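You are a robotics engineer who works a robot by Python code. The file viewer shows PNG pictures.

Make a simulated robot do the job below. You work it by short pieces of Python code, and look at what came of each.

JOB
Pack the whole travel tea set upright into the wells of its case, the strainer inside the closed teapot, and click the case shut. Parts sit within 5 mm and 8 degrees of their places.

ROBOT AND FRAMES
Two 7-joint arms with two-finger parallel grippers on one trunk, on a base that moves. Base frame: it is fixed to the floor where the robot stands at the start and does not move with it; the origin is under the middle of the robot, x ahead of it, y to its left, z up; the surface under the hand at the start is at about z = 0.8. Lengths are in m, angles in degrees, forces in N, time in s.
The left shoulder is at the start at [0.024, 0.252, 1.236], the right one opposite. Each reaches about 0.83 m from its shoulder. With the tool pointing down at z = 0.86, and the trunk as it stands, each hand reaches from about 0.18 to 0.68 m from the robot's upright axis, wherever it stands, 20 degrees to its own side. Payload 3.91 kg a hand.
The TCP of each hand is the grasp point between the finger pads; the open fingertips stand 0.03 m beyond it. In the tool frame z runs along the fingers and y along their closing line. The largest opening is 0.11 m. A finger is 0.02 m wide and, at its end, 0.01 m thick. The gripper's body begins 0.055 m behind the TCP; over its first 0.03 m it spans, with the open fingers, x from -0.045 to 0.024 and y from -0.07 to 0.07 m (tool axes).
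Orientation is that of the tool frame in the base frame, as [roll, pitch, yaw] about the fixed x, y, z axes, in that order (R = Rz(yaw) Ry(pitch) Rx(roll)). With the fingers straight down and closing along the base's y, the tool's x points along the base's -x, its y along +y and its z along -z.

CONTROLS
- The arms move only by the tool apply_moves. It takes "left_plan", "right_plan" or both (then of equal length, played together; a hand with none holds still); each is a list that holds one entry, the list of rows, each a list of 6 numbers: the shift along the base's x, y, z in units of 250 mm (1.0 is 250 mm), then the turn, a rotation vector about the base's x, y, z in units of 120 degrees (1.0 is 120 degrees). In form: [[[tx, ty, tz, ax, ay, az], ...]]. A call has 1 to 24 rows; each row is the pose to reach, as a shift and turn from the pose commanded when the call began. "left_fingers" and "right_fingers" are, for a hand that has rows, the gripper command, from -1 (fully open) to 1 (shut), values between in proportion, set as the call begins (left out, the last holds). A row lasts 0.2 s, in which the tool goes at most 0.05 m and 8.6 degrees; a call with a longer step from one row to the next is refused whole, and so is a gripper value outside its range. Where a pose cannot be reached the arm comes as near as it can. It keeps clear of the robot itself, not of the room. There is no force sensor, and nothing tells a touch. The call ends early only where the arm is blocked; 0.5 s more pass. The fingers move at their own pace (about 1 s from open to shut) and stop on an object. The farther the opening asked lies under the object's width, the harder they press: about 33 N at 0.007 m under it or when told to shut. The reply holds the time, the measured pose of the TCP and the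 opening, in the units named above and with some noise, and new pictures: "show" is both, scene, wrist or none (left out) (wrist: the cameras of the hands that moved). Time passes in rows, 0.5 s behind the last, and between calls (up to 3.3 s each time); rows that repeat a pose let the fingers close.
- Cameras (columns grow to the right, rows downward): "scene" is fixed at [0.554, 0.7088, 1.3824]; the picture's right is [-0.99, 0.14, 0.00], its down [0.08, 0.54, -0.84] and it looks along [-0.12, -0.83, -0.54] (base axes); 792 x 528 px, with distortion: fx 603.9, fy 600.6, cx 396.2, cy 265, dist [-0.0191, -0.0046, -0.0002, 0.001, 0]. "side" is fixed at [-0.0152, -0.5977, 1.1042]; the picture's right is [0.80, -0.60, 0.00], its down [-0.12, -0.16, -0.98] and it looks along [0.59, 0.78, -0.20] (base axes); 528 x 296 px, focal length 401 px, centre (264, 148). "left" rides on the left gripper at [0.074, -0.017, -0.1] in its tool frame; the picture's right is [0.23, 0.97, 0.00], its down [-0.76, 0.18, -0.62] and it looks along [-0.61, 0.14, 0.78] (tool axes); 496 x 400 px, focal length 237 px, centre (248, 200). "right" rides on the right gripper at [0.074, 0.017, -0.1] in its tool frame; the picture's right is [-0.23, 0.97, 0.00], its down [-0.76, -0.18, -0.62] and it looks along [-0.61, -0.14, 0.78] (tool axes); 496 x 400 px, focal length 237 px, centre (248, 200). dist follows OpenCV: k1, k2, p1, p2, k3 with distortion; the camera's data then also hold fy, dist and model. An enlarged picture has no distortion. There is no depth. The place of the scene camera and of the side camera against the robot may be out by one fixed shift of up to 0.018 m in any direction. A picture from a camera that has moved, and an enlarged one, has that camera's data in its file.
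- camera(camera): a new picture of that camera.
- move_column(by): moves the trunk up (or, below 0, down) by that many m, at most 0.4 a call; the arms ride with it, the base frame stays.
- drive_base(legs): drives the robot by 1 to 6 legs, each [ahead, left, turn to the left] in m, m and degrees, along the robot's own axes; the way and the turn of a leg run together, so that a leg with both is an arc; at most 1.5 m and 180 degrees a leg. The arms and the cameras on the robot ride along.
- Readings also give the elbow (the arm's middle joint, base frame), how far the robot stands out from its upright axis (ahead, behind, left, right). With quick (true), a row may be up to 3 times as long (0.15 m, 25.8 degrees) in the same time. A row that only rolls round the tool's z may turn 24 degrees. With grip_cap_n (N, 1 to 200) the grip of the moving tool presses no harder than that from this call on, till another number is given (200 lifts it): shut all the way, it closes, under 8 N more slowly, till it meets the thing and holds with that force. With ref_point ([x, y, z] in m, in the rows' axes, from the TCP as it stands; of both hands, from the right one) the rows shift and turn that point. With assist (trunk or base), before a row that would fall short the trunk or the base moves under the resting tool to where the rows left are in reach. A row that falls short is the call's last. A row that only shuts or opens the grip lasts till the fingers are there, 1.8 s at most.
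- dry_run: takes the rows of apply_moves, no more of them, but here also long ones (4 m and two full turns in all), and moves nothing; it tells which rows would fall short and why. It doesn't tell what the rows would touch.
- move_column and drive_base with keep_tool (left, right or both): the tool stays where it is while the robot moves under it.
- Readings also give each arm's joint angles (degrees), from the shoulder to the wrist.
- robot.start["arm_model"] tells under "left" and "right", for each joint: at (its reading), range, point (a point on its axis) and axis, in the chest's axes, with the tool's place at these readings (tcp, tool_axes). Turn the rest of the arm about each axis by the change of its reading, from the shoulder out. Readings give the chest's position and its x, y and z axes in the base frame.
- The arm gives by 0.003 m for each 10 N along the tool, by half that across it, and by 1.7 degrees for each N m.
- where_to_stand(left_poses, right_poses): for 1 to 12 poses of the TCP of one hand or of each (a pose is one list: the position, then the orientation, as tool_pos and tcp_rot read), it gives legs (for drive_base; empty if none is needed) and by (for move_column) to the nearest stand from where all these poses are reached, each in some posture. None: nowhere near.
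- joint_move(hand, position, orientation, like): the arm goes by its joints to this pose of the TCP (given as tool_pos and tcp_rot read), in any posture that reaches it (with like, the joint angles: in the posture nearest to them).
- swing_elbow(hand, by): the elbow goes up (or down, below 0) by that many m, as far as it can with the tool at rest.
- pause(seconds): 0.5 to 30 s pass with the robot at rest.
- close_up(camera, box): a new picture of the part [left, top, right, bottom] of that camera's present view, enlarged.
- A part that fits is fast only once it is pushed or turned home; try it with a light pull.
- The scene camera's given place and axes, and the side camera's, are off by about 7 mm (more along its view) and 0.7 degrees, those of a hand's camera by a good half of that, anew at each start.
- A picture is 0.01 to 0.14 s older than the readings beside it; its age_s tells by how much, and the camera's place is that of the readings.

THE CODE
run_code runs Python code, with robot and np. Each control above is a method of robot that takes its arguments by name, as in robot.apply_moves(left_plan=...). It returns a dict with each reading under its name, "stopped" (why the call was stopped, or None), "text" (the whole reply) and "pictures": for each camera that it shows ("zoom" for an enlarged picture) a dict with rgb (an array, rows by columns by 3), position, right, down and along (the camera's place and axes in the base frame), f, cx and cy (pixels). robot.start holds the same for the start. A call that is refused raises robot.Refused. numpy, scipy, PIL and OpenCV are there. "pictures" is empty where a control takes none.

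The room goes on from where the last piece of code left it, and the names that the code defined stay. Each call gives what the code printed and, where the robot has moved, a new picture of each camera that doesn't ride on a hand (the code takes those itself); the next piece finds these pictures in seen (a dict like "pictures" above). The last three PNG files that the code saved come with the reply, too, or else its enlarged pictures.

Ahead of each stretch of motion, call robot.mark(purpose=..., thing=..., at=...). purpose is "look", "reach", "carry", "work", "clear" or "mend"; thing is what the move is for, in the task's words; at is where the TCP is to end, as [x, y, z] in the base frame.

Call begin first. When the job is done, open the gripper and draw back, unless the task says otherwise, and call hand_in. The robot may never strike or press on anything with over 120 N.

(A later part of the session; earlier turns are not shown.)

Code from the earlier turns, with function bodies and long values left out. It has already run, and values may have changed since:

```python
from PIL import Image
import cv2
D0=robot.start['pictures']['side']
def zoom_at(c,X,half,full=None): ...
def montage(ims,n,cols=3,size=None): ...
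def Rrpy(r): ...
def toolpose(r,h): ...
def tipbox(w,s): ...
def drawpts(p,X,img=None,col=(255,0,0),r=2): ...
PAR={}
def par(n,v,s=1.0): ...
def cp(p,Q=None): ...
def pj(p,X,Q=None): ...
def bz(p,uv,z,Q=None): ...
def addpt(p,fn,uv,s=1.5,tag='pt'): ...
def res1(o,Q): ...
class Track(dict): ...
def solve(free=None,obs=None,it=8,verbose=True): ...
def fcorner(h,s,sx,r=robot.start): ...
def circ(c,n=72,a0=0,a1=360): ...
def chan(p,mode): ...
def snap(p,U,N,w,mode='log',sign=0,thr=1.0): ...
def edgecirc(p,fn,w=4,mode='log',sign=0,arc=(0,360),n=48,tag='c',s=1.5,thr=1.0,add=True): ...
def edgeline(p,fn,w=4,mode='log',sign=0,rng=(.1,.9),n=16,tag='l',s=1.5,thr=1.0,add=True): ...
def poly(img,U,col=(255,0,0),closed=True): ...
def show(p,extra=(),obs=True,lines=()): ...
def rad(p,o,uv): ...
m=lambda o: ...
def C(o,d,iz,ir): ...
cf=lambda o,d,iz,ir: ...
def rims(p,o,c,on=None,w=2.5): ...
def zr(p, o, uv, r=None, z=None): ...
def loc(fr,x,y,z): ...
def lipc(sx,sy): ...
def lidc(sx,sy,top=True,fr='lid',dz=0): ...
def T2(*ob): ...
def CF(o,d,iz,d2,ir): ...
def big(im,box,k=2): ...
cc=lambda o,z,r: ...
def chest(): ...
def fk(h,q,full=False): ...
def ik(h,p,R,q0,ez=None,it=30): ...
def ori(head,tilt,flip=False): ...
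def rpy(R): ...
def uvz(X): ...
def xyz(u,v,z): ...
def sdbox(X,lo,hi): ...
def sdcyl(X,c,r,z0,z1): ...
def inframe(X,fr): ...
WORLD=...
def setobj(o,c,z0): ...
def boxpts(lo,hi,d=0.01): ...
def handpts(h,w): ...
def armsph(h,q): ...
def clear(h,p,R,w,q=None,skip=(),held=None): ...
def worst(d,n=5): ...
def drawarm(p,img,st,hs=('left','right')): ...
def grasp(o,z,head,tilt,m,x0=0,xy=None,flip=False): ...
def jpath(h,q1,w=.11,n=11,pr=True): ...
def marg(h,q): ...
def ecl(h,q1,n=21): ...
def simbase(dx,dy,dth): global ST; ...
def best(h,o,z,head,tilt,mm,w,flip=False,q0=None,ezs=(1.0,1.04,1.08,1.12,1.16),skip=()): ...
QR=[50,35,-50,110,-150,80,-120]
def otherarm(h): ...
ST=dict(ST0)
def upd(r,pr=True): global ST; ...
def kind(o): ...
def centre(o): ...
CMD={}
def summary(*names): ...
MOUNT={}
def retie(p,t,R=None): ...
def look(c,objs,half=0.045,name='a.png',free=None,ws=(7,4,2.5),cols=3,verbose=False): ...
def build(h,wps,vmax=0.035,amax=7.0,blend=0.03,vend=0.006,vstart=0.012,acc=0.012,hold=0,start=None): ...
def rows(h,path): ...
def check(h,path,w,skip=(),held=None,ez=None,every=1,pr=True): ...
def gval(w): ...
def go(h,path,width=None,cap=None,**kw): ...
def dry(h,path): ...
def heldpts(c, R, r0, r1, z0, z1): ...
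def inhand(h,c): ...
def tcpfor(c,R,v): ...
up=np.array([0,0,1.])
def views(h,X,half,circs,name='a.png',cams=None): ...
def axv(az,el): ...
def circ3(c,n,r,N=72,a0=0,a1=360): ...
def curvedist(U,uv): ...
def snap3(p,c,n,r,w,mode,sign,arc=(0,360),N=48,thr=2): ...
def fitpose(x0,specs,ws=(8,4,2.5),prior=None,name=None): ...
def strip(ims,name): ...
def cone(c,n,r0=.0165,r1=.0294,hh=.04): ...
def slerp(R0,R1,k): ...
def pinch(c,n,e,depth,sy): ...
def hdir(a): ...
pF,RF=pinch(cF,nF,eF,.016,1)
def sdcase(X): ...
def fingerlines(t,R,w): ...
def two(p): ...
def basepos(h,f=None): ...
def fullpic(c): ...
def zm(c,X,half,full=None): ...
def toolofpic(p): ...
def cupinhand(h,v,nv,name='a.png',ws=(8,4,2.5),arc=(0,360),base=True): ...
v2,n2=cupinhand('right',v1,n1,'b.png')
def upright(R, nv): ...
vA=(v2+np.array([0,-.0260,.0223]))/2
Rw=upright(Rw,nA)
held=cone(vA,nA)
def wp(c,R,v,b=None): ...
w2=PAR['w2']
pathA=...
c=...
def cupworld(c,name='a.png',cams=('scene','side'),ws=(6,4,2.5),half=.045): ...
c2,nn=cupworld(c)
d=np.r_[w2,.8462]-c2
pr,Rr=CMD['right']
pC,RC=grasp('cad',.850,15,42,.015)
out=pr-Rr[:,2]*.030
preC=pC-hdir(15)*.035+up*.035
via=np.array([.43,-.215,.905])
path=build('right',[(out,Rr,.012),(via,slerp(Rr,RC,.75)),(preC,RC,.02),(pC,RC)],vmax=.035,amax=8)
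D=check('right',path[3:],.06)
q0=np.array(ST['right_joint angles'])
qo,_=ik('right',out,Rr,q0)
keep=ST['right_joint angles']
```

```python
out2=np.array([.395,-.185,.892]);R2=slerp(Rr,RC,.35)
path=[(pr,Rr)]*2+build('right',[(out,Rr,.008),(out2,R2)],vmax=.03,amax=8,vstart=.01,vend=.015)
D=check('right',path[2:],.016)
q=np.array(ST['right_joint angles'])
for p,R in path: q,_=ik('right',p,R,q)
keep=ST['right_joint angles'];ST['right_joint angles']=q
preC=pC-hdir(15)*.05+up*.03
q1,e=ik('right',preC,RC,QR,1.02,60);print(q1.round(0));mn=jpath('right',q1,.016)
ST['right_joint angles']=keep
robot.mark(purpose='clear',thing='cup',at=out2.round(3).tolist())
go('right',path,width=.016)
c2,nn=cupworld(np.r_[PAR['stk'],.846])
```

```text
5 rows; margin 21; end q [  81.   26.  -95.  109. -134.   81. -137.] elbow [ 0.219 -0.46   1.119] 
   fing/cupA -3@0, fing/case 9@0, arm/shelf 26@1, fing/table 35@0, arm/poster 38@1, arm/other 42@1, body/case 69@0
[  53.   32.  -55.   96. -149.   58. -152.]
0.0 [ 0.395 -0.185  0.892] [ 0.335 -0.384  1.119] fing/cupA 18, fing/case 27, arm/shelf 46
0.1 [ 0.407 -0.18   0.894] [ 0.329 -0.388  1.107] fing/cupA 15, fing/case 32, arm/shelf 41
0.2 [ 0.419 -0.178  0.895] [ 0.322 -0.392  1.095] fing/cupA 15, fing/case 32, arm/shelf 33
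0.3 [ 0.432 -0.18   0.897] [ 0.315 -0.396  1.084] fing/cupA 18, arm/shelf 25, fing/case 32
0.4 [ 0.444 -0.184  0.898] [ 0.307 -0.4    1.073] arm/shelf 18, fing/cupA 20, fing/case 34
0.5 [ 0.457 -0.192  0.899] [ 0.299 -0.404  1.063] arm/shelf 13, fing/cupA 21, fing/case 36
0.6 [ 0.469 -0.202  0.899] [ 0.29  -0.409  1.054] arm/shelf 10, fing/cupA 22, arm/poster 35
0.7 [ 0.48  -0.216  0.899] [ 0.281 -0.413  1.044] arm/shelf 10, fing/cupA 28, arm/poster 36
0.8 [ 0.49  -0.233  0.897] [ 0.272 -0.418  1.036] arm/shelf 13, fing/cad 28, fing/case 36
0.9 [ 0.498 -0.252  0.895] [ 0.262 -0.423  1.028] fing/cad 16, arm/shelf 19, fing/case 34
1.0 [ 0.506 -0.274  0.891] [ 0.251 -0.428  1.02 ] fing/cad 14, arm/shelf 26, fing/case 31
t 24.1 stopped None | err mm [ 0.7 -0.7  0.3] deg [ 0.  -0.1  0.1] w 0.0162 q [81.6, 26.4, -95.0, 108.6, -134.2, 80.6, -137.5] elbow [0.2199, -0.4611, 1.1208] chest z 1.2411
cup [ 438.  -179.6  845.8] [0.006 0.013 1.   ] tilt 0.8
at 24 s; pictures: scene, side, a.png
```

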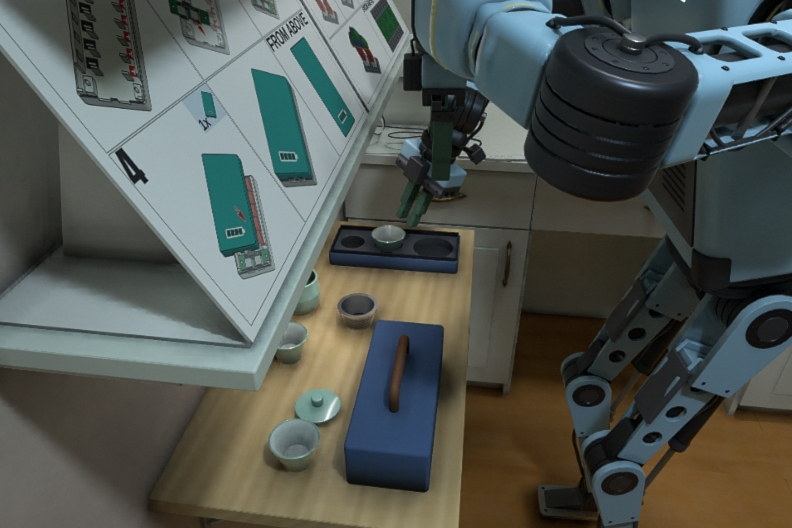

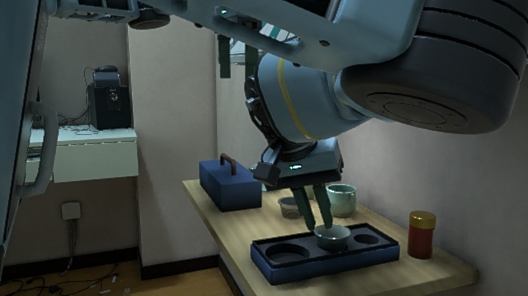

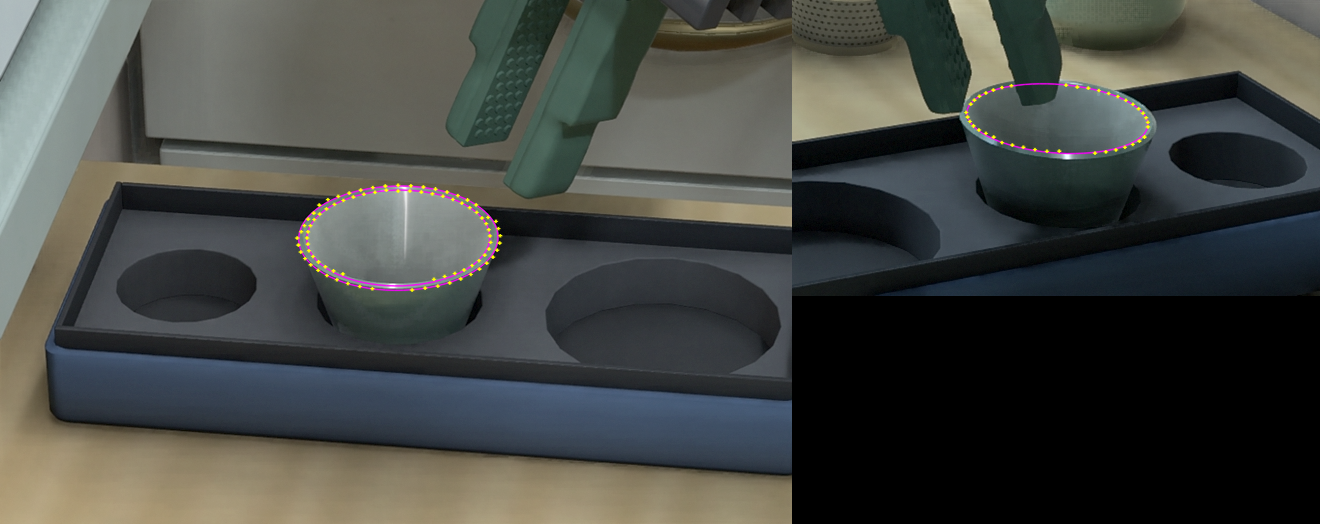

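```python
PAR['stk'][:]=c2[:2];setobj('cupA',PAR['stk'],.806)
preC=pC-hdir(15)*.055+up*.025
q1,e=ik('right',preC,RC,QR,1.015,60);mn=jpath('right',q1,.016,pr=False);print(q1.round(0),(mn*1000).round(0))
if mn.min()>.009:
    robot.mark(purpose='reach',thing='tea caddy',at=pC.round(3).tolist())
    r=upd(robot.joint_move(hand='right',position=preC.tolist(),orientation=rpy(RC).tolist(),like=q1.tolist()));CMD['right']=(preC,RC)
    print(preC)
    views('right',centre('cad')-up*.03,.06,[cf('cad','cadd',0,1),cc('cad',.8,.0193),cf('w3','wd',0,3)])
```

```text
[  51.   32.  -53.   97. -149.   58. -153.] [18. 15. 15. 17. 19. 15. 13. 14. 17. 18. 18.]
t: 26.0
left_tool_pos: [0.4027, 0.0377, 1.1103]
left_tcp_rot: [-179.9, 0.0, 170.1]
left_width: 0.11
left_joint angles: [102.6, 38.1, -77.6, 113.9, -85.6, 101.1, -103.8]
left_elbow: [0.3532, 0.337, 1.2384]
right_tool_pos: [0.5008, -0.2769, 0.8867]
right_tcp_rot: [179.9, 41.9, -165.1]
right_width: 0.0162
right_joint angles: [53.3, 33.6, -56.5, 96.7, -148.4, 56.5, -150.8]
right_elbow: [0.1262, -0.486, 1.024]
trunk travel left (down, up): [-0.489, 0.025]
robot x, y, heading: [-0.0248, -0.0328, -9.8]
stands out: [0.59, 0.28, 0.503, 0.495]
chest position: [-0.0181, -0.0389, 1.24]
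chest axes: [[0.9581, -0.17, -0.2304], [0.1747, 0.9846, 0.0], [0.2268, -0.0402, 0.9731]]
[ 0.5007837  -0.27558895  0.88614717]
at 26 s; pictures: scene, side, a.png
```

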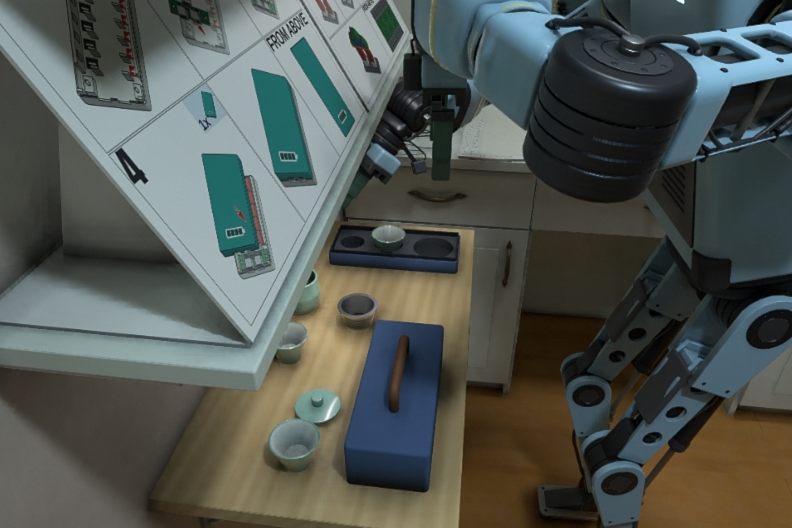

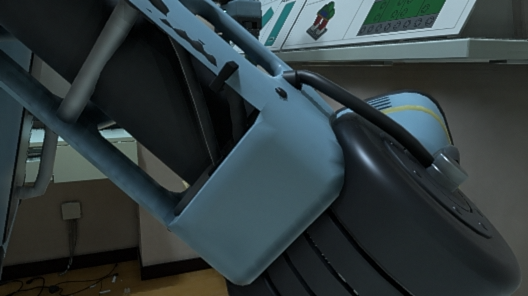

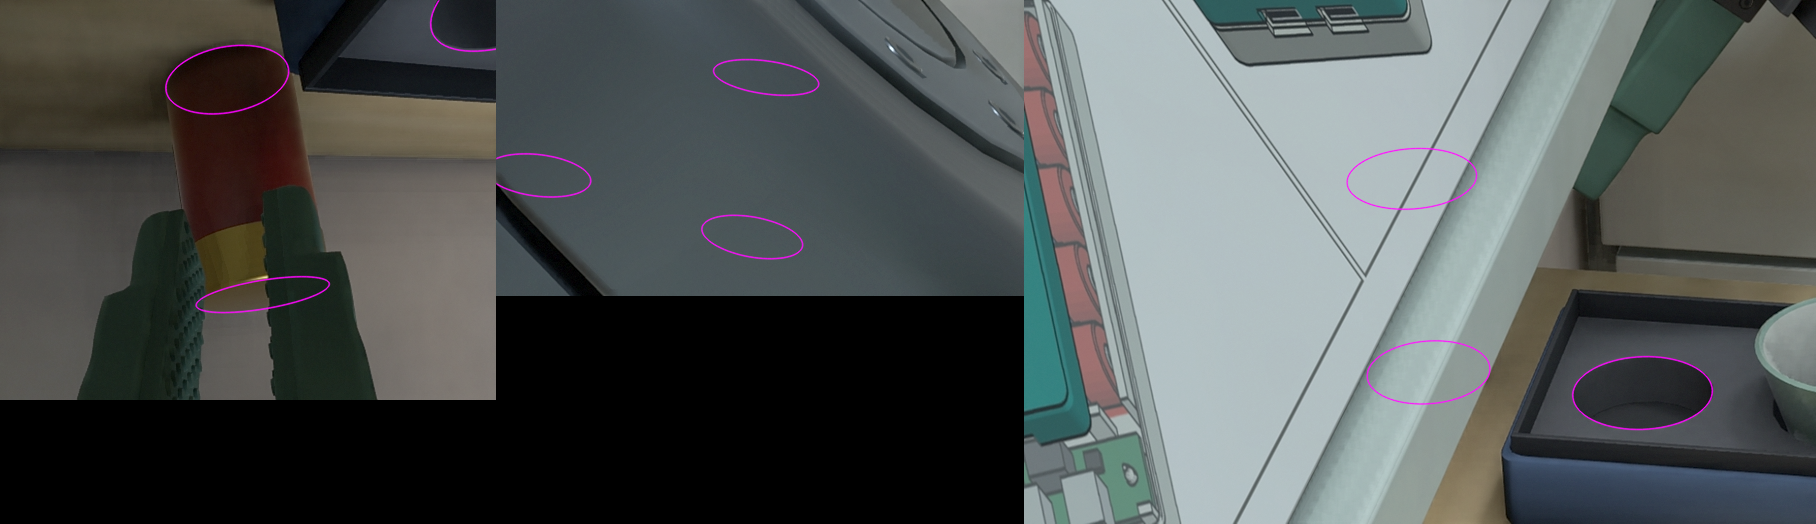

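```python
for zc,mm in[(.841,.013),(.843,.013),(.841,.011)]:
    pC,RC=grasp('cad',zc,15,42,mm)
    for head in(10,15):
        pw,Rw=grasp('w3',zc+.006,head,42,mm);q,e=ik('right',pw,Rw,ST['right_joint angles'])
        print(zc,mm,head,q.round(0),worst(clear('right',pw,Rw,.05,q),4),fk('right',q,True)[2][3].round(3))
pC,RC=grasp('cad',.841,15,42,.013)
path=build('right',[(pC-hdir(15)*.03+up*.018,RC),(pC,RC)],vmax=.018,vstart=.006,acc=.006,vend=.005)
D=check('right',path,.056);print([(p*1000).round(0).tolist() for p,R in path])
```

```text
0.841 0.013 10 [  50.   23.  -59.   96. -164.   63. -139.] fing/case 6, fing/cupA 11, cam/case 28, fing/cad 30 [ 0.136 -0.431  0.991]
0.841 0.013 15 [  51.   25.  -60.   96. -159.   59. -144.] fing/case 5, fing/cupA 8, cam/case 28, fing/cad 29 [ 0.135 -0.44   0.996]
0.843 0.013 10 [  50.   23.  -59.   96. -164.   63. -139.] fing/case 8, fing/cupA 11, fing/cad 30, cam/case 30 [ 0.136 -0.432  0.991]
0.843 0.013 15 [  51.   25.  -60.   96. -159.   60. -144.] fing/case 5, fing/cupA 9, fing/cad 29, cam/case 30 [ 0.136 -0.44   0.996]
0.841 0.011 10 [  50.   23.  -59.   96. -164.   63. -139.] fing/case 7, fing/cupA 10, cam/case 29, fing/cad 31 [ 0.135 -0.432  0.991]
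0.841 0.011 15 [  51.   25.  -60.   96. -159.   60. -144.] fing/case 6, fing/cupA 7, cam/case 29, fing/cad 29 [ 0.135 -0.441  0.996]
7 rows; margin 15; end q [  57.   25.  -58.   80. -148.   50. -156.] elbow [ 0.161 -0.444  1.02 ] 
   fing/cad 8@4, fing/case 11@2, fing/wall 19@6, fing/table 25@6, body/wall 30@6, arm/shelf 33@0, body/cad 37@6
[[505.0, -275.0, 884.0], [513.0, -272.0, 879.0], [525.0, -269.0, 871.0], [535.0, -266.0, 864.0], [544.0, -264.0, 859.0], [549.0, -263.0, 856.0], [553.0, -262.0, 854.0]]
at 26 s; pictures: none, as the robot has not moved
```

```python
pC,RC=grasp('cad',.842,15,42,.013)
path=build('right',[(pC-hdir(15)*.03+up*.018,RC),(pC,RC)],vmax=.016,vstart=.002,acc=.005,vend=.005)
robot.mark(purpose='reach',thing='tea caddy',at=pC.round(3).tolist())
go('right',path,width=.058)
f=fullpic('right');p=zm('right',centre('cad')-up*.04,.05,f);a=(255*(show(p,[cf('cad','cadd',0,1),cc('cad',.8,.0193)])/255)**.6).astype(np.uint8)
go('right',[CMD['right']],width=0,cap=25)
f=fullpic('right');p=zm('right',centre('cad')-up*.04,.05,f);b=(255*(show(p,[cf('cad','cadd',0,1),cc('cad',.8,.0193)])/255)**.6).astype(np.uint8)
cadpic0=p;strip([a,b],'a.png')
```

```text
t 28.1 stopped None | err mm [ 0.7 -1.4 -1.5] deg [ 0.   0.1 -0. ] w 0.0583 q [60.1, 26.3, -64.0, 79.2, -145.8, 47.5, -152.2] elbow [0.1676, -0.4525, 1.031] chest z 1.2403
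t 29.1 stopped None | err mm [-0.8 -0.1 -1.1] deg [0.1 0.1 0. ] w 0.0399 q [60.0, 26.4, -64.0, 79.4, -145.9, 47.5, -152.0] elbow [0.1655, -0.4533, 1.0328] chest z 1.2403
at 29 s; pictures: scene, side, a.png
```

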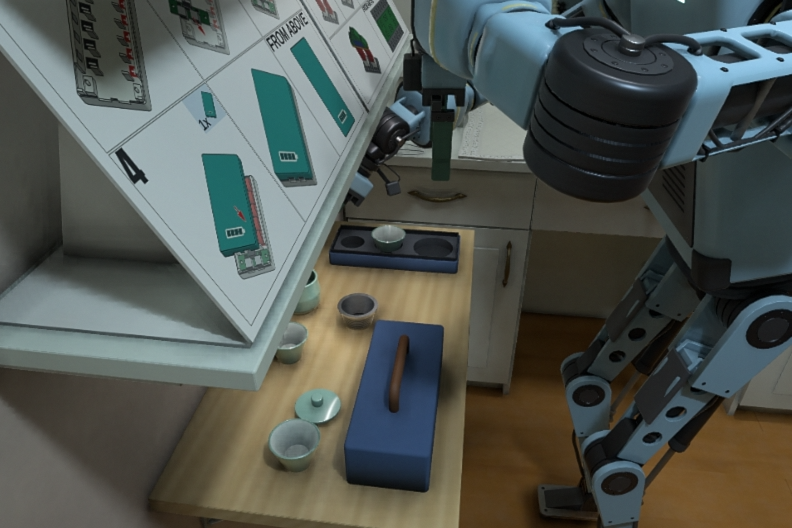

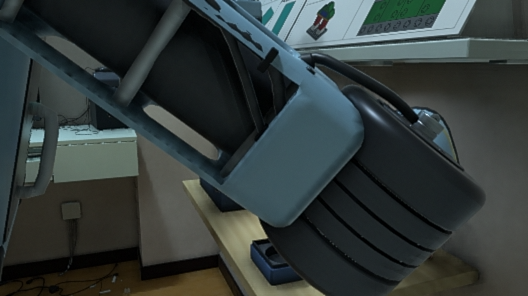

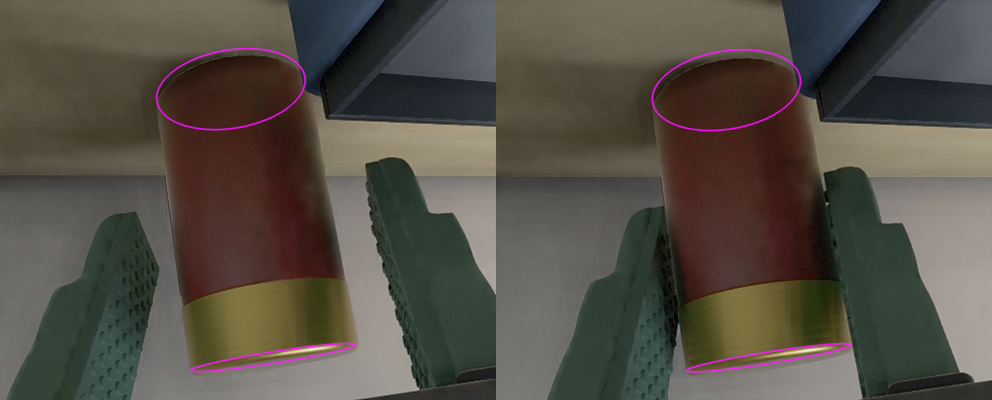

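```python
WORLD.pop('cad',None)
vC=RC.T@(np.r_[PAR['cad'],.8]-(pC+[0,0,-.001]));nC=RC.T@up;print(vC)
held=np.vstack([circ3(vC+k*nC,nC,.02,24) for k in(0,.02,.045,.07)])
w3=PAR['w3'];Rw=ori(14,42);cad=PAR['cad']
path=build('right',[wp([*cad,.822],RC,vC,.008),wp([cad[0]-.008,cad[1]+.006,.8405],RC,vC,.008),wp([w3[0]+.003,w3[1]-.003,.8405],Rw,vC,.007),wp([*w3,.832],Rw,vC,.003),wp([*w3,.826],Rw,vC)],vmax=.02,vstart=.008,acc=.008,vend=.003)
D=check('right',path,.04,held=held,skip=[('held','table')]);D=check('right',path[:-3],.04,held=held,skip=[('held','table')]);dry('right',path)
```

```text
[2.74343549e-02 7.00491007e-18 4.74689378e-02]
10 rows; margin 7; end q [  56.   27.  -65.   98. -157.   61. -138.] elbow [ 0.149 -0.453  1.017] 
   held/case 3@9, held/cupA 16@8, fing/case 19@9, arm/shelf 22@2, fing/cupA 23@9, fing/wall 23@0, body/wall 30@0
7 rows; margin 9; end q [  57.   28.  -64.   98. -155.   62. -139.] elbow [ 0.154 -0.458  1.024] 
   held/case 9@4, arm/shelf 22@2, fing/wall 23@0, fing/case 24@0, held/cupA 25@6, body/wall 30@0, held/wall 33@0
dry: every row is in reach
at 29 s; pictures: scene, side
```

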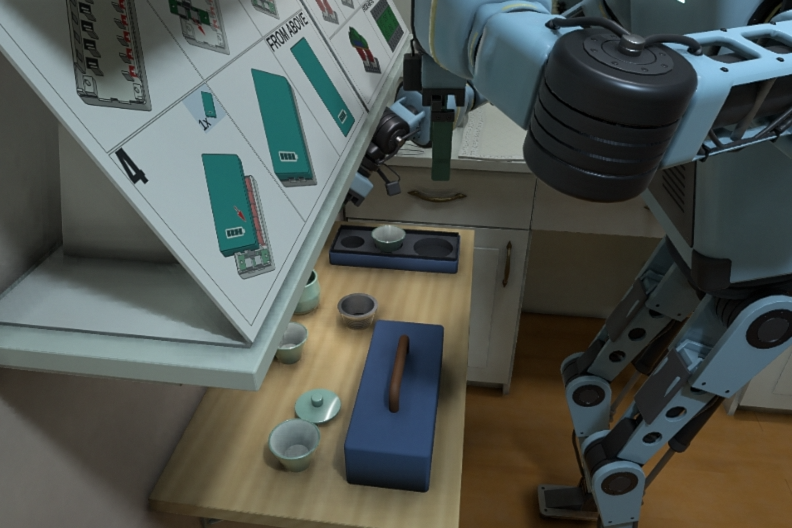

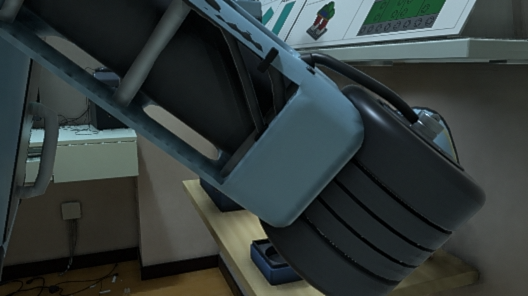

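```python
robot.mark(purpose='carry',thing='tea caddy',at=wp([*w3,.806],Rw,vC)[0].round(3).tolist())
go('right',path)
b=CMD['right'][0]+Rw@vC
views('right',b+up*.025,.05,[[*b,.0195],[b[0],b[1],b[2]+.069,.0197],cf('w3','wd',0,3)],cams=['right','left','scene'])
```

```text
t 31.4 stopped None | err mm [-0.3  0.8 -1.6] deg [ 0.2  0.1 -0.1] w 0.0399 q [56.2, 27.2, -65.7, 98.1, -157.3, 60.7, -137.4] elbow [0.1501, -0.4545, 1.0194] chest z 1.2403
at 31 s; pictures: scene, side, a.png
```

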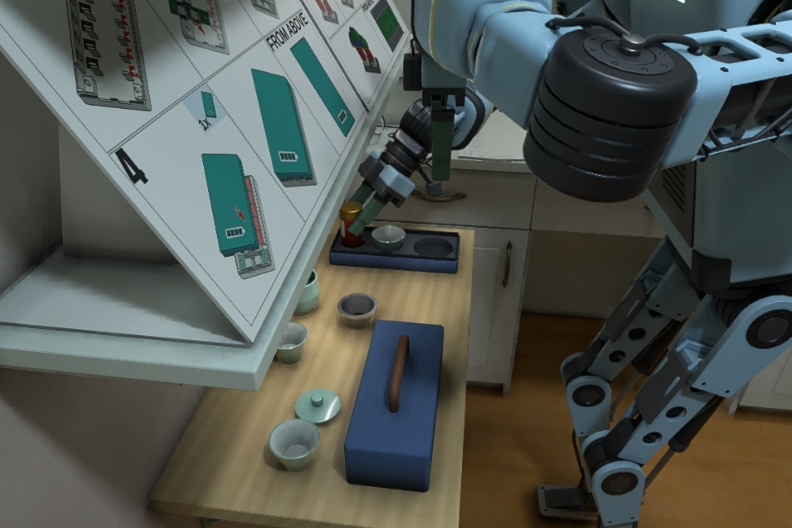

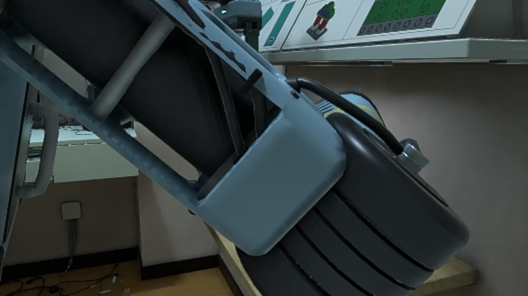

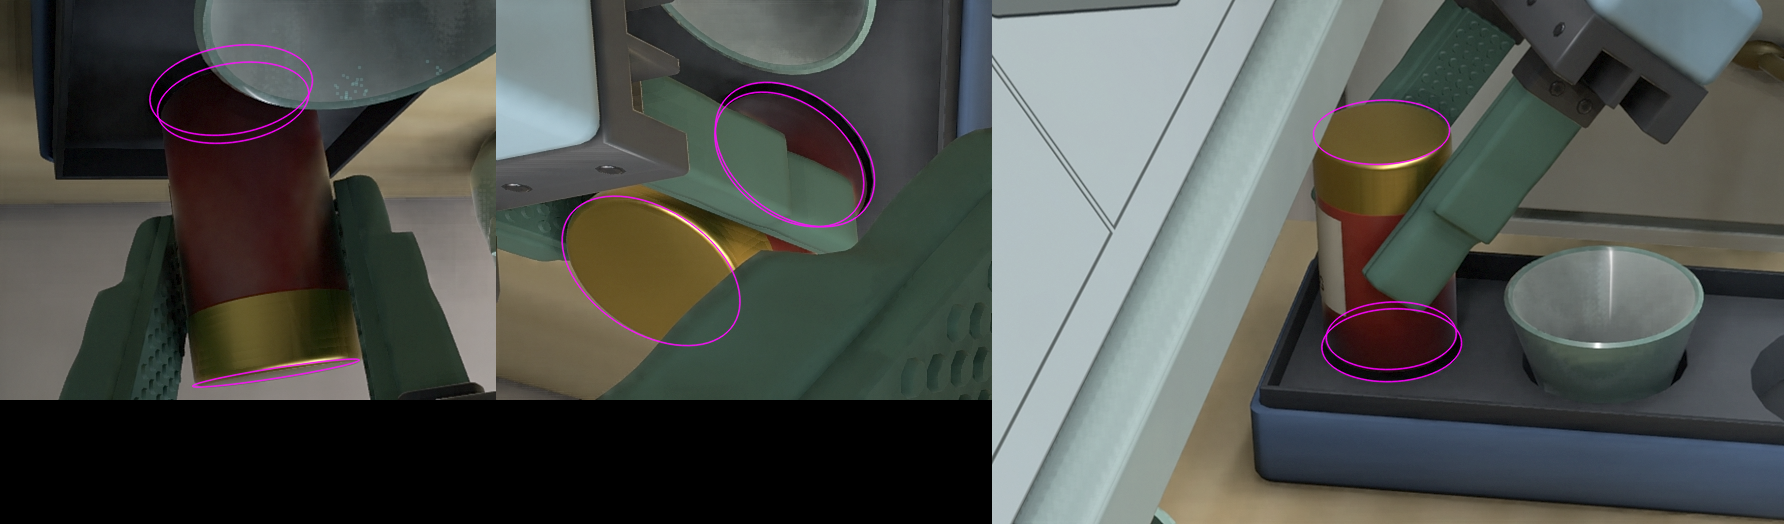

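```python
def bright(im,g=.5): return (255*(im/255)**g).astype(np.uint8)
def crop(p,X,hw,hh,k,g=.5,circs=(),lines=()):
    u,v=pj(p,X)[0];x0=int(max(0,u-hw));y0=int(max(0,v-hh));im=bright(p['rgb'],g)[y0:y0+2*hh,x0:x0+2*hw]
    im=cv2.resize(im,None,fx=k,fy=k,interpolation=cv2.INTER_CUBIC)
    for c in list(circs)+list(lines):
        U=(pj(p,circ(c,60) if np.ndim(c)==1 else np.array(c))-[x0,y0])*k
        if np.ndim(c)==1:
            for a,b_ in U: cv2.circle(im,(int((a-.5)*16),int((b_-.5)*16)),20,(255,255,0),-1,cv2.LINE_AA,4)
        else: poly(im,U,(0,255,255),False)
    return im
def sil(p,c0,c1,r0,r1=None):
    r1=r1 or r0;q=cp(p);L=[]
    for s in(1,-1):
        pts=[]
        for c,r in((c0,r0),(c1,r1)):
            d=np.array(c[:2])-q['position'][:2];D=np.linalg.norm(d);d/=D;n=np.array([-d[1],d[0]])
            pts.append(np.r_[np.array(c[:2])+r*(s*n*np.sqrt(1-(r/D)**2)-d*r/D),c[2]])
        L.append(pts)
    return L
ims=[]
for k,hw,hh,z in[('scene',100,110,3.5),('right',150,130,2.3),('left',150,130,2)]:
    p=zm(k,b+up*.008,.025);ims.append(crop(p,b+up*.012,hw,hh,z,.45,[cf('w3','wd',0,3),[*b,.019]],sil(p,b,b+up*.05,.0197)))
montage(ims,'a.png',2)
```

```text
at 31 s; pictures: a.png
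```

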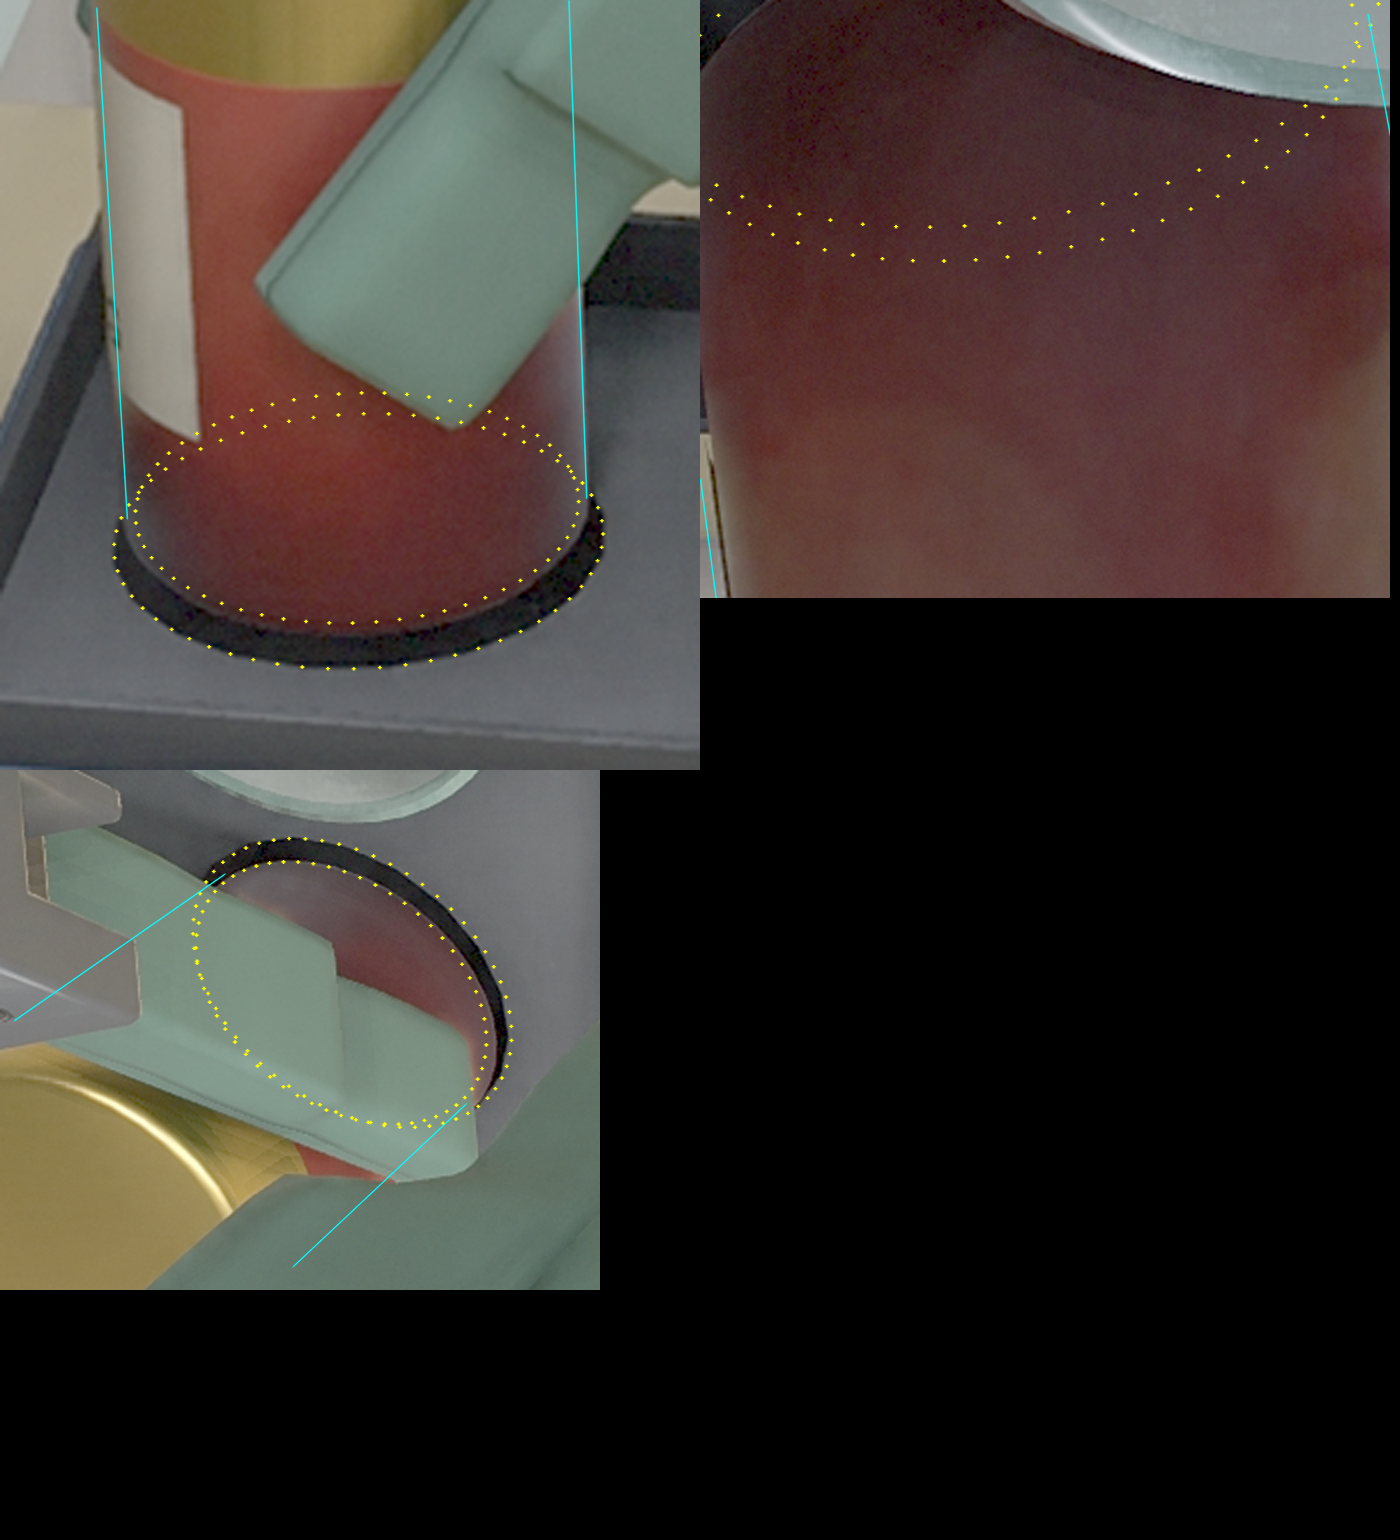

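```python
ps=zm('scene',b+up*.03,.04);pl=zm('left',b+up*.035,.05);pr_=zm('right',b+up*.025,.05)
# circ3 angles: e1=+x, e2=+y for an upright axis
for rb in(.0192,.0197):
    c,n=fitpose((b,up),[(ps,.001,rb,'lum',-1,(0,150)),(ps,.0692,.0197,'log',0,(170,340)),(pl,.001,rb,'lum',-1,(80,185)),(pl,.0692,.0197,'log',0,(-110,0))],ws=(4,3,2.5),prior=[.003]*3+[.05]*2,name='a.png')
    print(rb,((c-b)*1000).round(2),(uvz(c-b)*1000).round(2),n.round(4))
Image.fromarray(crop(pr_,b+up*.01,150,110,3,.4,[cf('w3','wd',0,3),cc('stk',.8458,.0294)],sil(pr_,b,b+up*.05,.0197))).save('b.png')
```

```text
0.0192 [ 0.17  1.15 -0.93] [-0.15  1.15 -0.93] [ 0.0013 -0.0135  0.9999]
0.0197 [ 0.49  0.53 -0.86] [ 0.33  0.64 -0.86] [-6.1e-03 -2.0e-04  1.0e+00]
at 31 s; pictures: a.png, b.png
```

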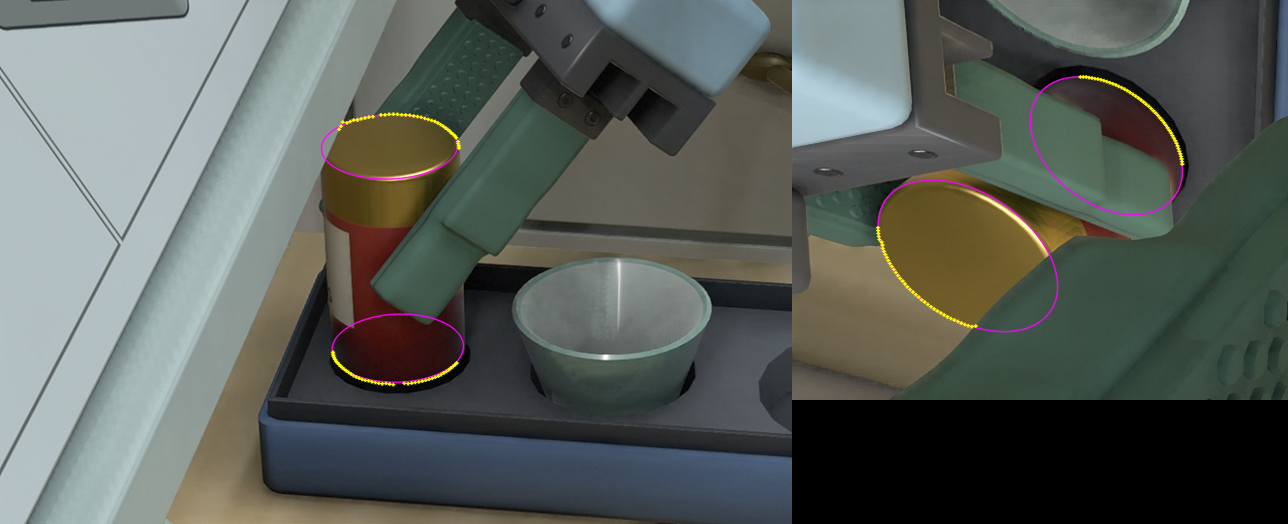

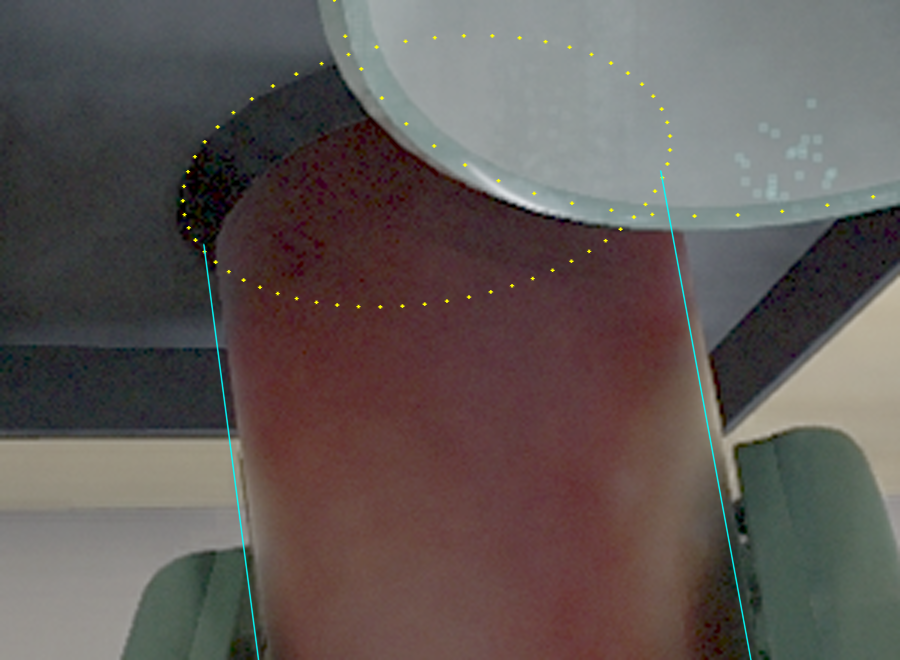

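```python
p0=CMD['right'][0];d=xyz(-.0001,-.0010,0)
go('right',[(p0+d,Rw),(p0+d-up*.001,Rw),(p0+d-up*.004,Rw),(p0+d-up*.007,Rw)])
b=np.r_[w3,.818]
def cadfit(b,name='a.png'):
    ps=zm('scene',b+up*.03,.04);pl=zm('left',b+up*.035,.05)
    c,n=fitpose((b,up),[(ps,.0692,.0197,'log',0,(170,340)),(pl,.0692,.0197,'log',0,(-110,0)),(ps,.0535,.0203,'log',0,(0,100))],ws=(5,3,2.5),prior=[.003]*3+[.02]*2)
    print('top',((c+n*.0692-b-up*.0692)*1000).round(2),n.round(3))
    strip([crop(ps,b+up*.03,130,170,2.5,.5,[cf('w3','wd',0,3),[b[0],b[1],b[2]+.0692,.0197]],sil(ps,b,b+up*.05,.0197)),crop(pl,b+up*.035,220,170,2,.5,[cf('w3','wd',0,3),[b[0],b[1],b[2]+.0692,.0197]])],name)
cadfit(b)
```

```text
t 32.7 stopped None | err mm [-0.4  0.3  0.1] deg [ 0.1  0.  -0.2] w 0.0399 q [55.8, 27.3, -65.9, 97.4, -157.7, 59.8, -137.3] elbow [0.1463, -0.4531, 1.0199] chest z 1.2403
top [ 1.1   0.06 -0.45] [0.013 0.133 0.991]
at 33 s; pictures: scene, side, a.png
```

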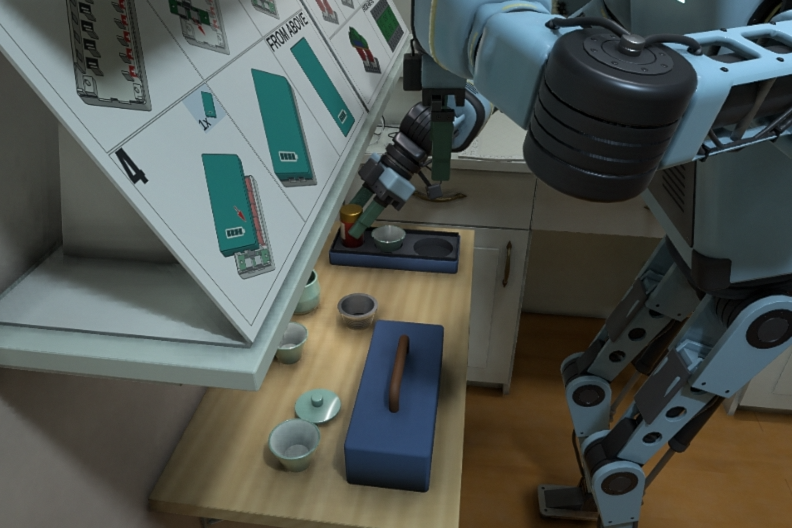

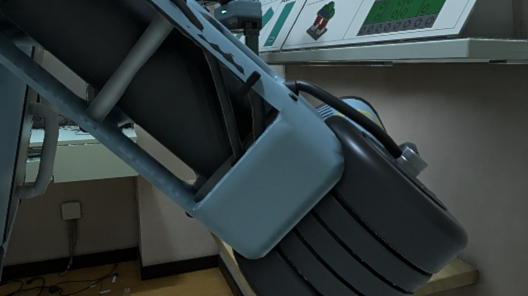

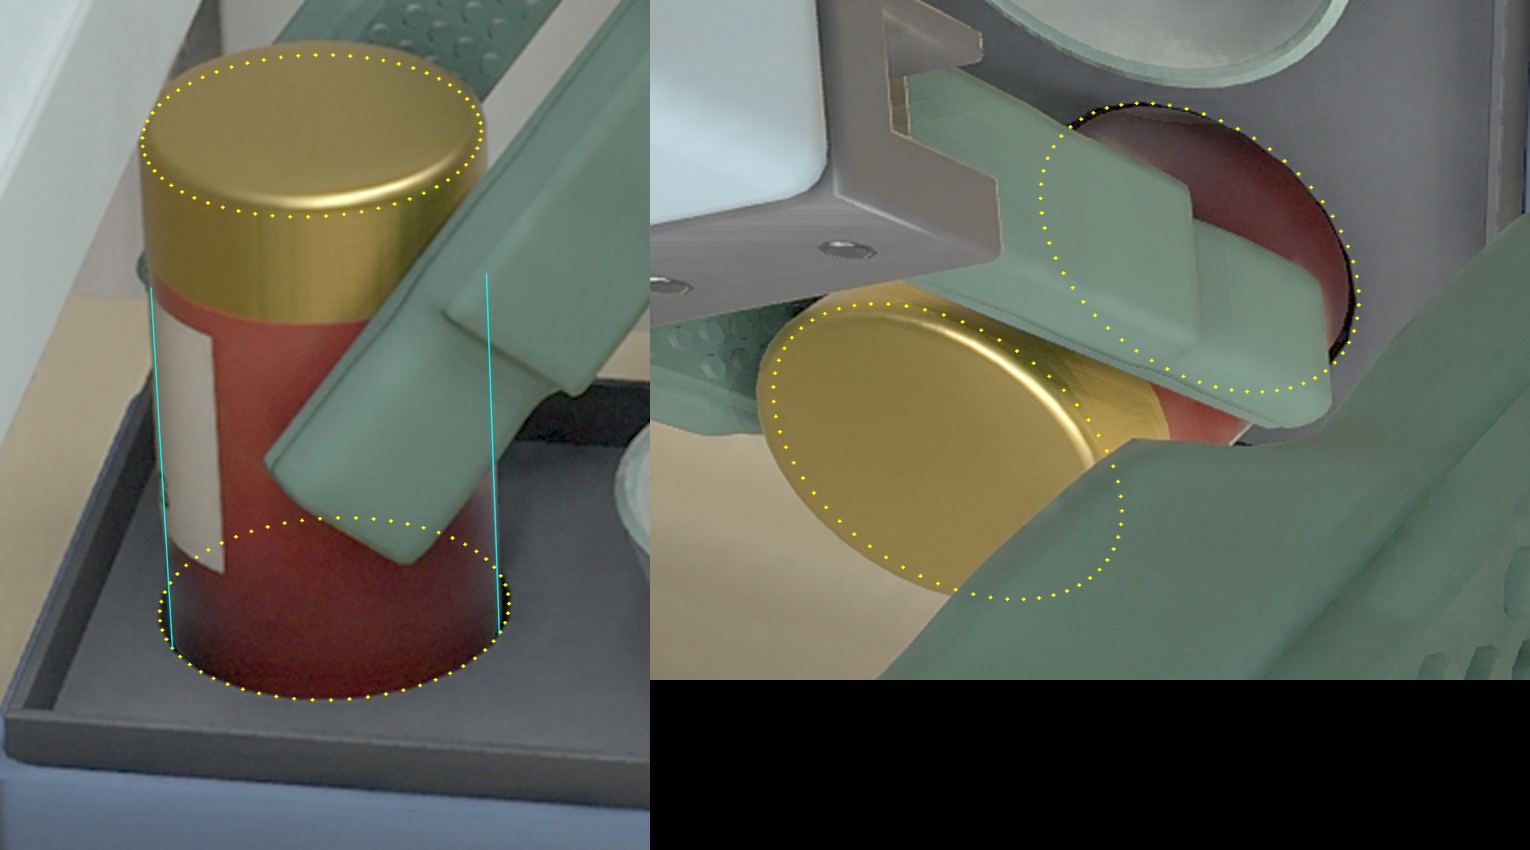

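```python
p0=CMD['right'][0]
go('right',[(p0-up*k,Rw) for k in(.004,.008,.011,.013)])
b=np.r_[w3,.806];cadfit(b)
```

```text
t 33.8 stopped None | err mm [0.  0.  0.2] deg [ 0.1  0.  -0.2] w 0.0399 q [55.1, 26.9, -66.4, 95.6, -158.6, 57.9, -137.3] elbow [0.1472, -0.4502, 1.0125] chest z 1.2403
top [ 0.55 -1.44  0.07] [-0.006  0.003  1.   ]
at 34 s; pictures: scene, side, a.png
```

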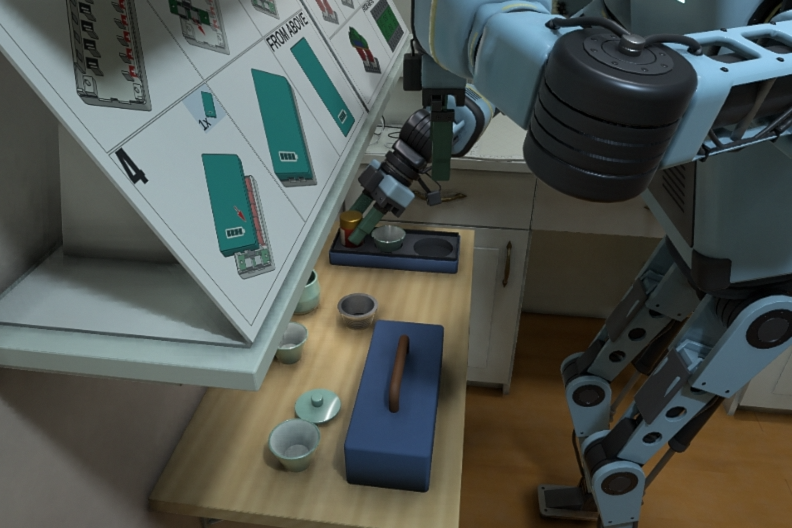

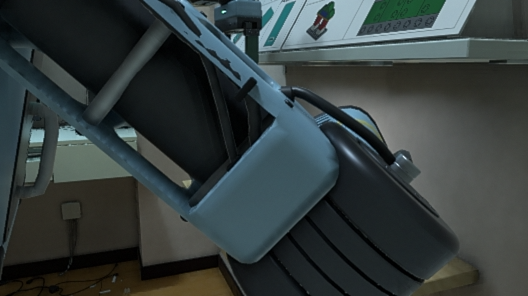

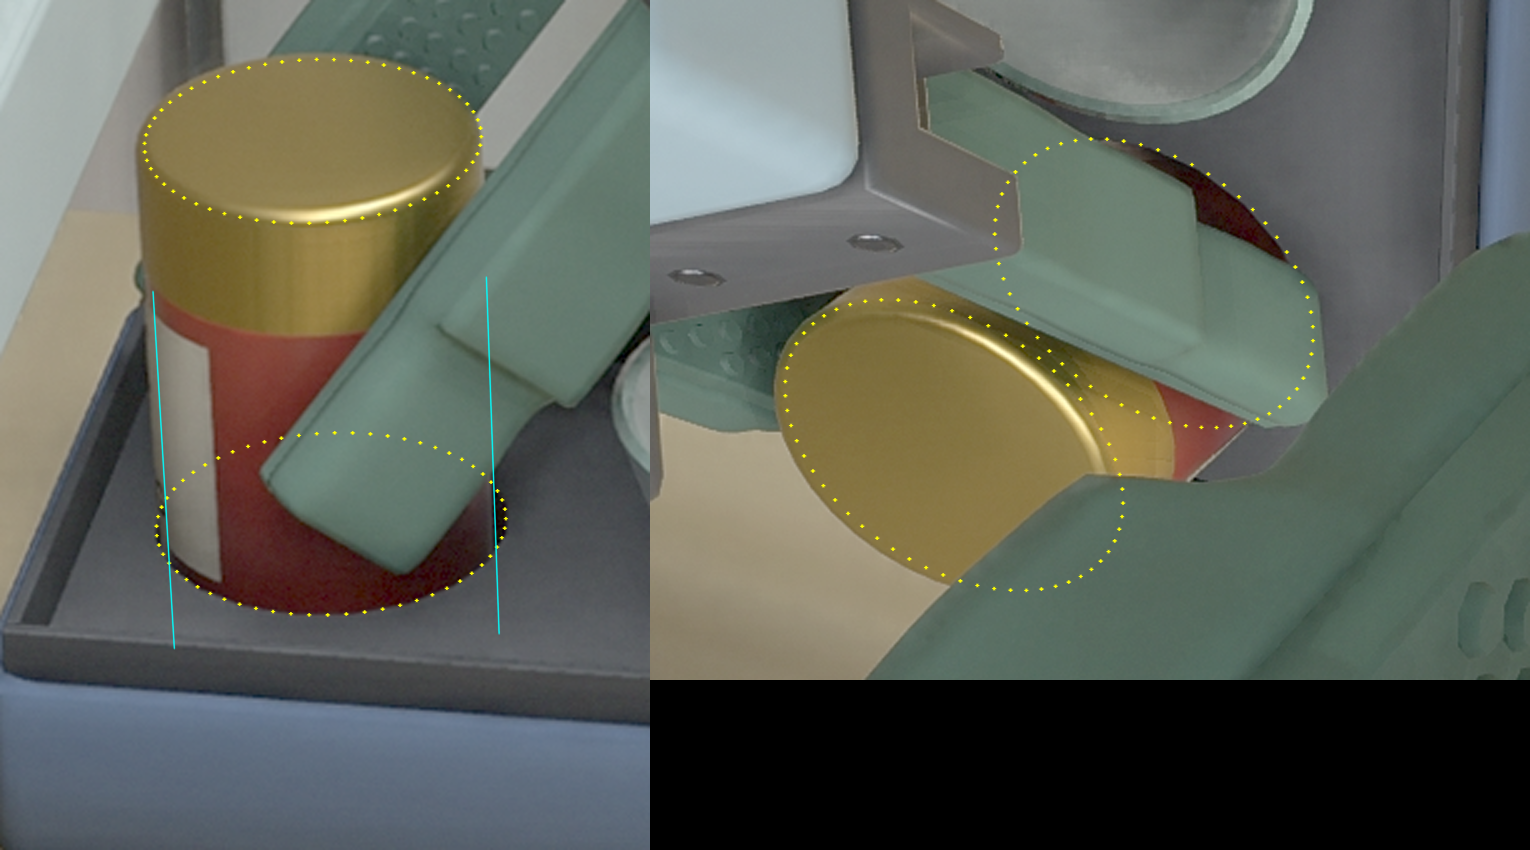

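```python
setobj('cad',w3,.806)
pr,Rr=CMD['right']
def los(h,q,C0,T):
    X,r=armsph(h,q);t,R=fk(h,q);H=np.vstack([t+v[::4]@R.T for v in handpts(h,.05).values()]);X=np.vstack([X,H]);r=np.r_[r,np.zeros(len(H))]
    d=T-C0;L=np.linalg.norm(d);d=d/L;s=np.clip((X-C0)@d,0,L);return (np.linalg.norm(X-C0-s[:,None]*d,axis=1)-r).min()
def campose(h,t,R):
    m,M=MOUNT[h];A=M@R.T;return dict(position=t+R@m,right=A[0],down=A[1],along=A[2],f=237.1,cx=248.,cy=200.,cam=h)
out=pr+np.array([-.028,-.012,.038]);o2=np.array([.40,-.30,.93])
for u,v,z,head,tilt in[(.36,-.26,.99,40,15),(.36,-.28,1.02,35,10),(.35,-.27,1.0,25,10),(.36,-.30,1.04,30,5),(.38,-.26,.96,40,20)]:
    pk,Rk=xyz(u,v,z),ori(head,tilt)
    path=build('right',[(out,Rr,.015),(o2,slerp(Rr,Rk,.35)),(pk,Rk)],vmax=.04,amax=8,vend=.015)
    print((u,v,z,head,tilt),pk.round(3));D=check('right',path,.049)
    q=np.array(ST['right_joint angles'])
    for p,R in path: q,_=ik('right',p,R,q)
    print('   los',[round(los('right',q,cp(dict(D0,cam='side'))['position'],np.array(T))*1000) for T in([*PAR['w1'],.86],[*PAR['w2'],.86],[.5,0,.83])],'px',pj(campose('right',pk,Rk),np.array([[*PAR['w1'],.86],[*PAR['w2'],.86],[*w3,.83]])).round(0).tolist())
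```

```text
(0.36, -0.26, 0.99, 40, 15) [ 0.277 -0.347  0.99 ]
11 rows; margin 5; end q [  66.   68.  -62.  135. -107.   80. -167.] elbow [ 0.031 -0.606  1.156] 
   fing/cad 0@1, fing/case 8@0, fing/cupA 10@0, body/shelf 13@7, arm/shelf 25@4, cam/case 36@0, body/poster 38@7
   los [-4, -4, -4] px [[332.0, 191.0], [289.0, 215.0], [260.0, 216.0]]
(0.36, -0.28, 1.02, 35, 10) [ 0.271 -0.366  1.02 ]
11 rows; margin 6; end q [  70.   68.  -58.  134. -102.   89. -163.] elbow [ 0.034 -0.608  1.167] 
   fing/cad 1@1, body/shelf 6@7, fing/case 8@0, fing/cupA 10@0, body/poster 22@7, arm/shelf 22@4, cam/case 37@0
   los [6, 6, 6] px [[348.0, 189.0], [309.0, 216.0], [280.0, 220.0]]
(0.35, -0.27, 1.0, 25, 10) [ 0.264 -0.354  1.   ]
11 rows; margin 6; end q [  65.   66.  -58.  137. -108.   89. -150.] elbow [ 0.038 -0.603  1.15 ] 
   fing/cad 1@1, fing/case 8@0, fing/cupA 10@0, body/shelf 17@7, arm/shelf 24@4, cam/case 37@0, body/poster 37@7
   los [-5, -6, -5] px [[367.0, 187.0], [328.0, 218.0], [300.0, 224.0]]
(0.36, -0.3, 1.04, 30, 5) [ 0.266 -0.386  1.04 ]
12 rows; margin 6; end q [  72.   68.  -56.  133.  -97.   96. -160.] elbow [ 0.037 -0.609  1.173] 
   body/shelf -4@7, fing/cad 0@1, fing/case 8@0, fing/cupA 10@0, body/poster 15@8, arm/shelf 19@4, arm/poster 32@5
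   los [13, 13, 13] px [[367.0, 193.0], [330.0, 221.0], [302.0, 228.0]]
(0.38, -0.26, 0.96, 40, 20) [ 0.296 -0.353  0.96 ]
10 rows; margin 1; end q [  62.   68.  -64.  131. -112.   70. -171.] elbow [ 0.022 -0.606  1.149] 
   fing/cad 0@1, fing/case 8@0, fing/cupA 10@0, body/shelf 26@7, arm/shelf 28@4, cam/case 37@0, fing/table 39@0
   los [-15, -15, -15] px [[349.0, 188.0], [300.0, 212.0], [267.0, 212.0]]
at 34 s; pictures: none, as the robot has not moved
```

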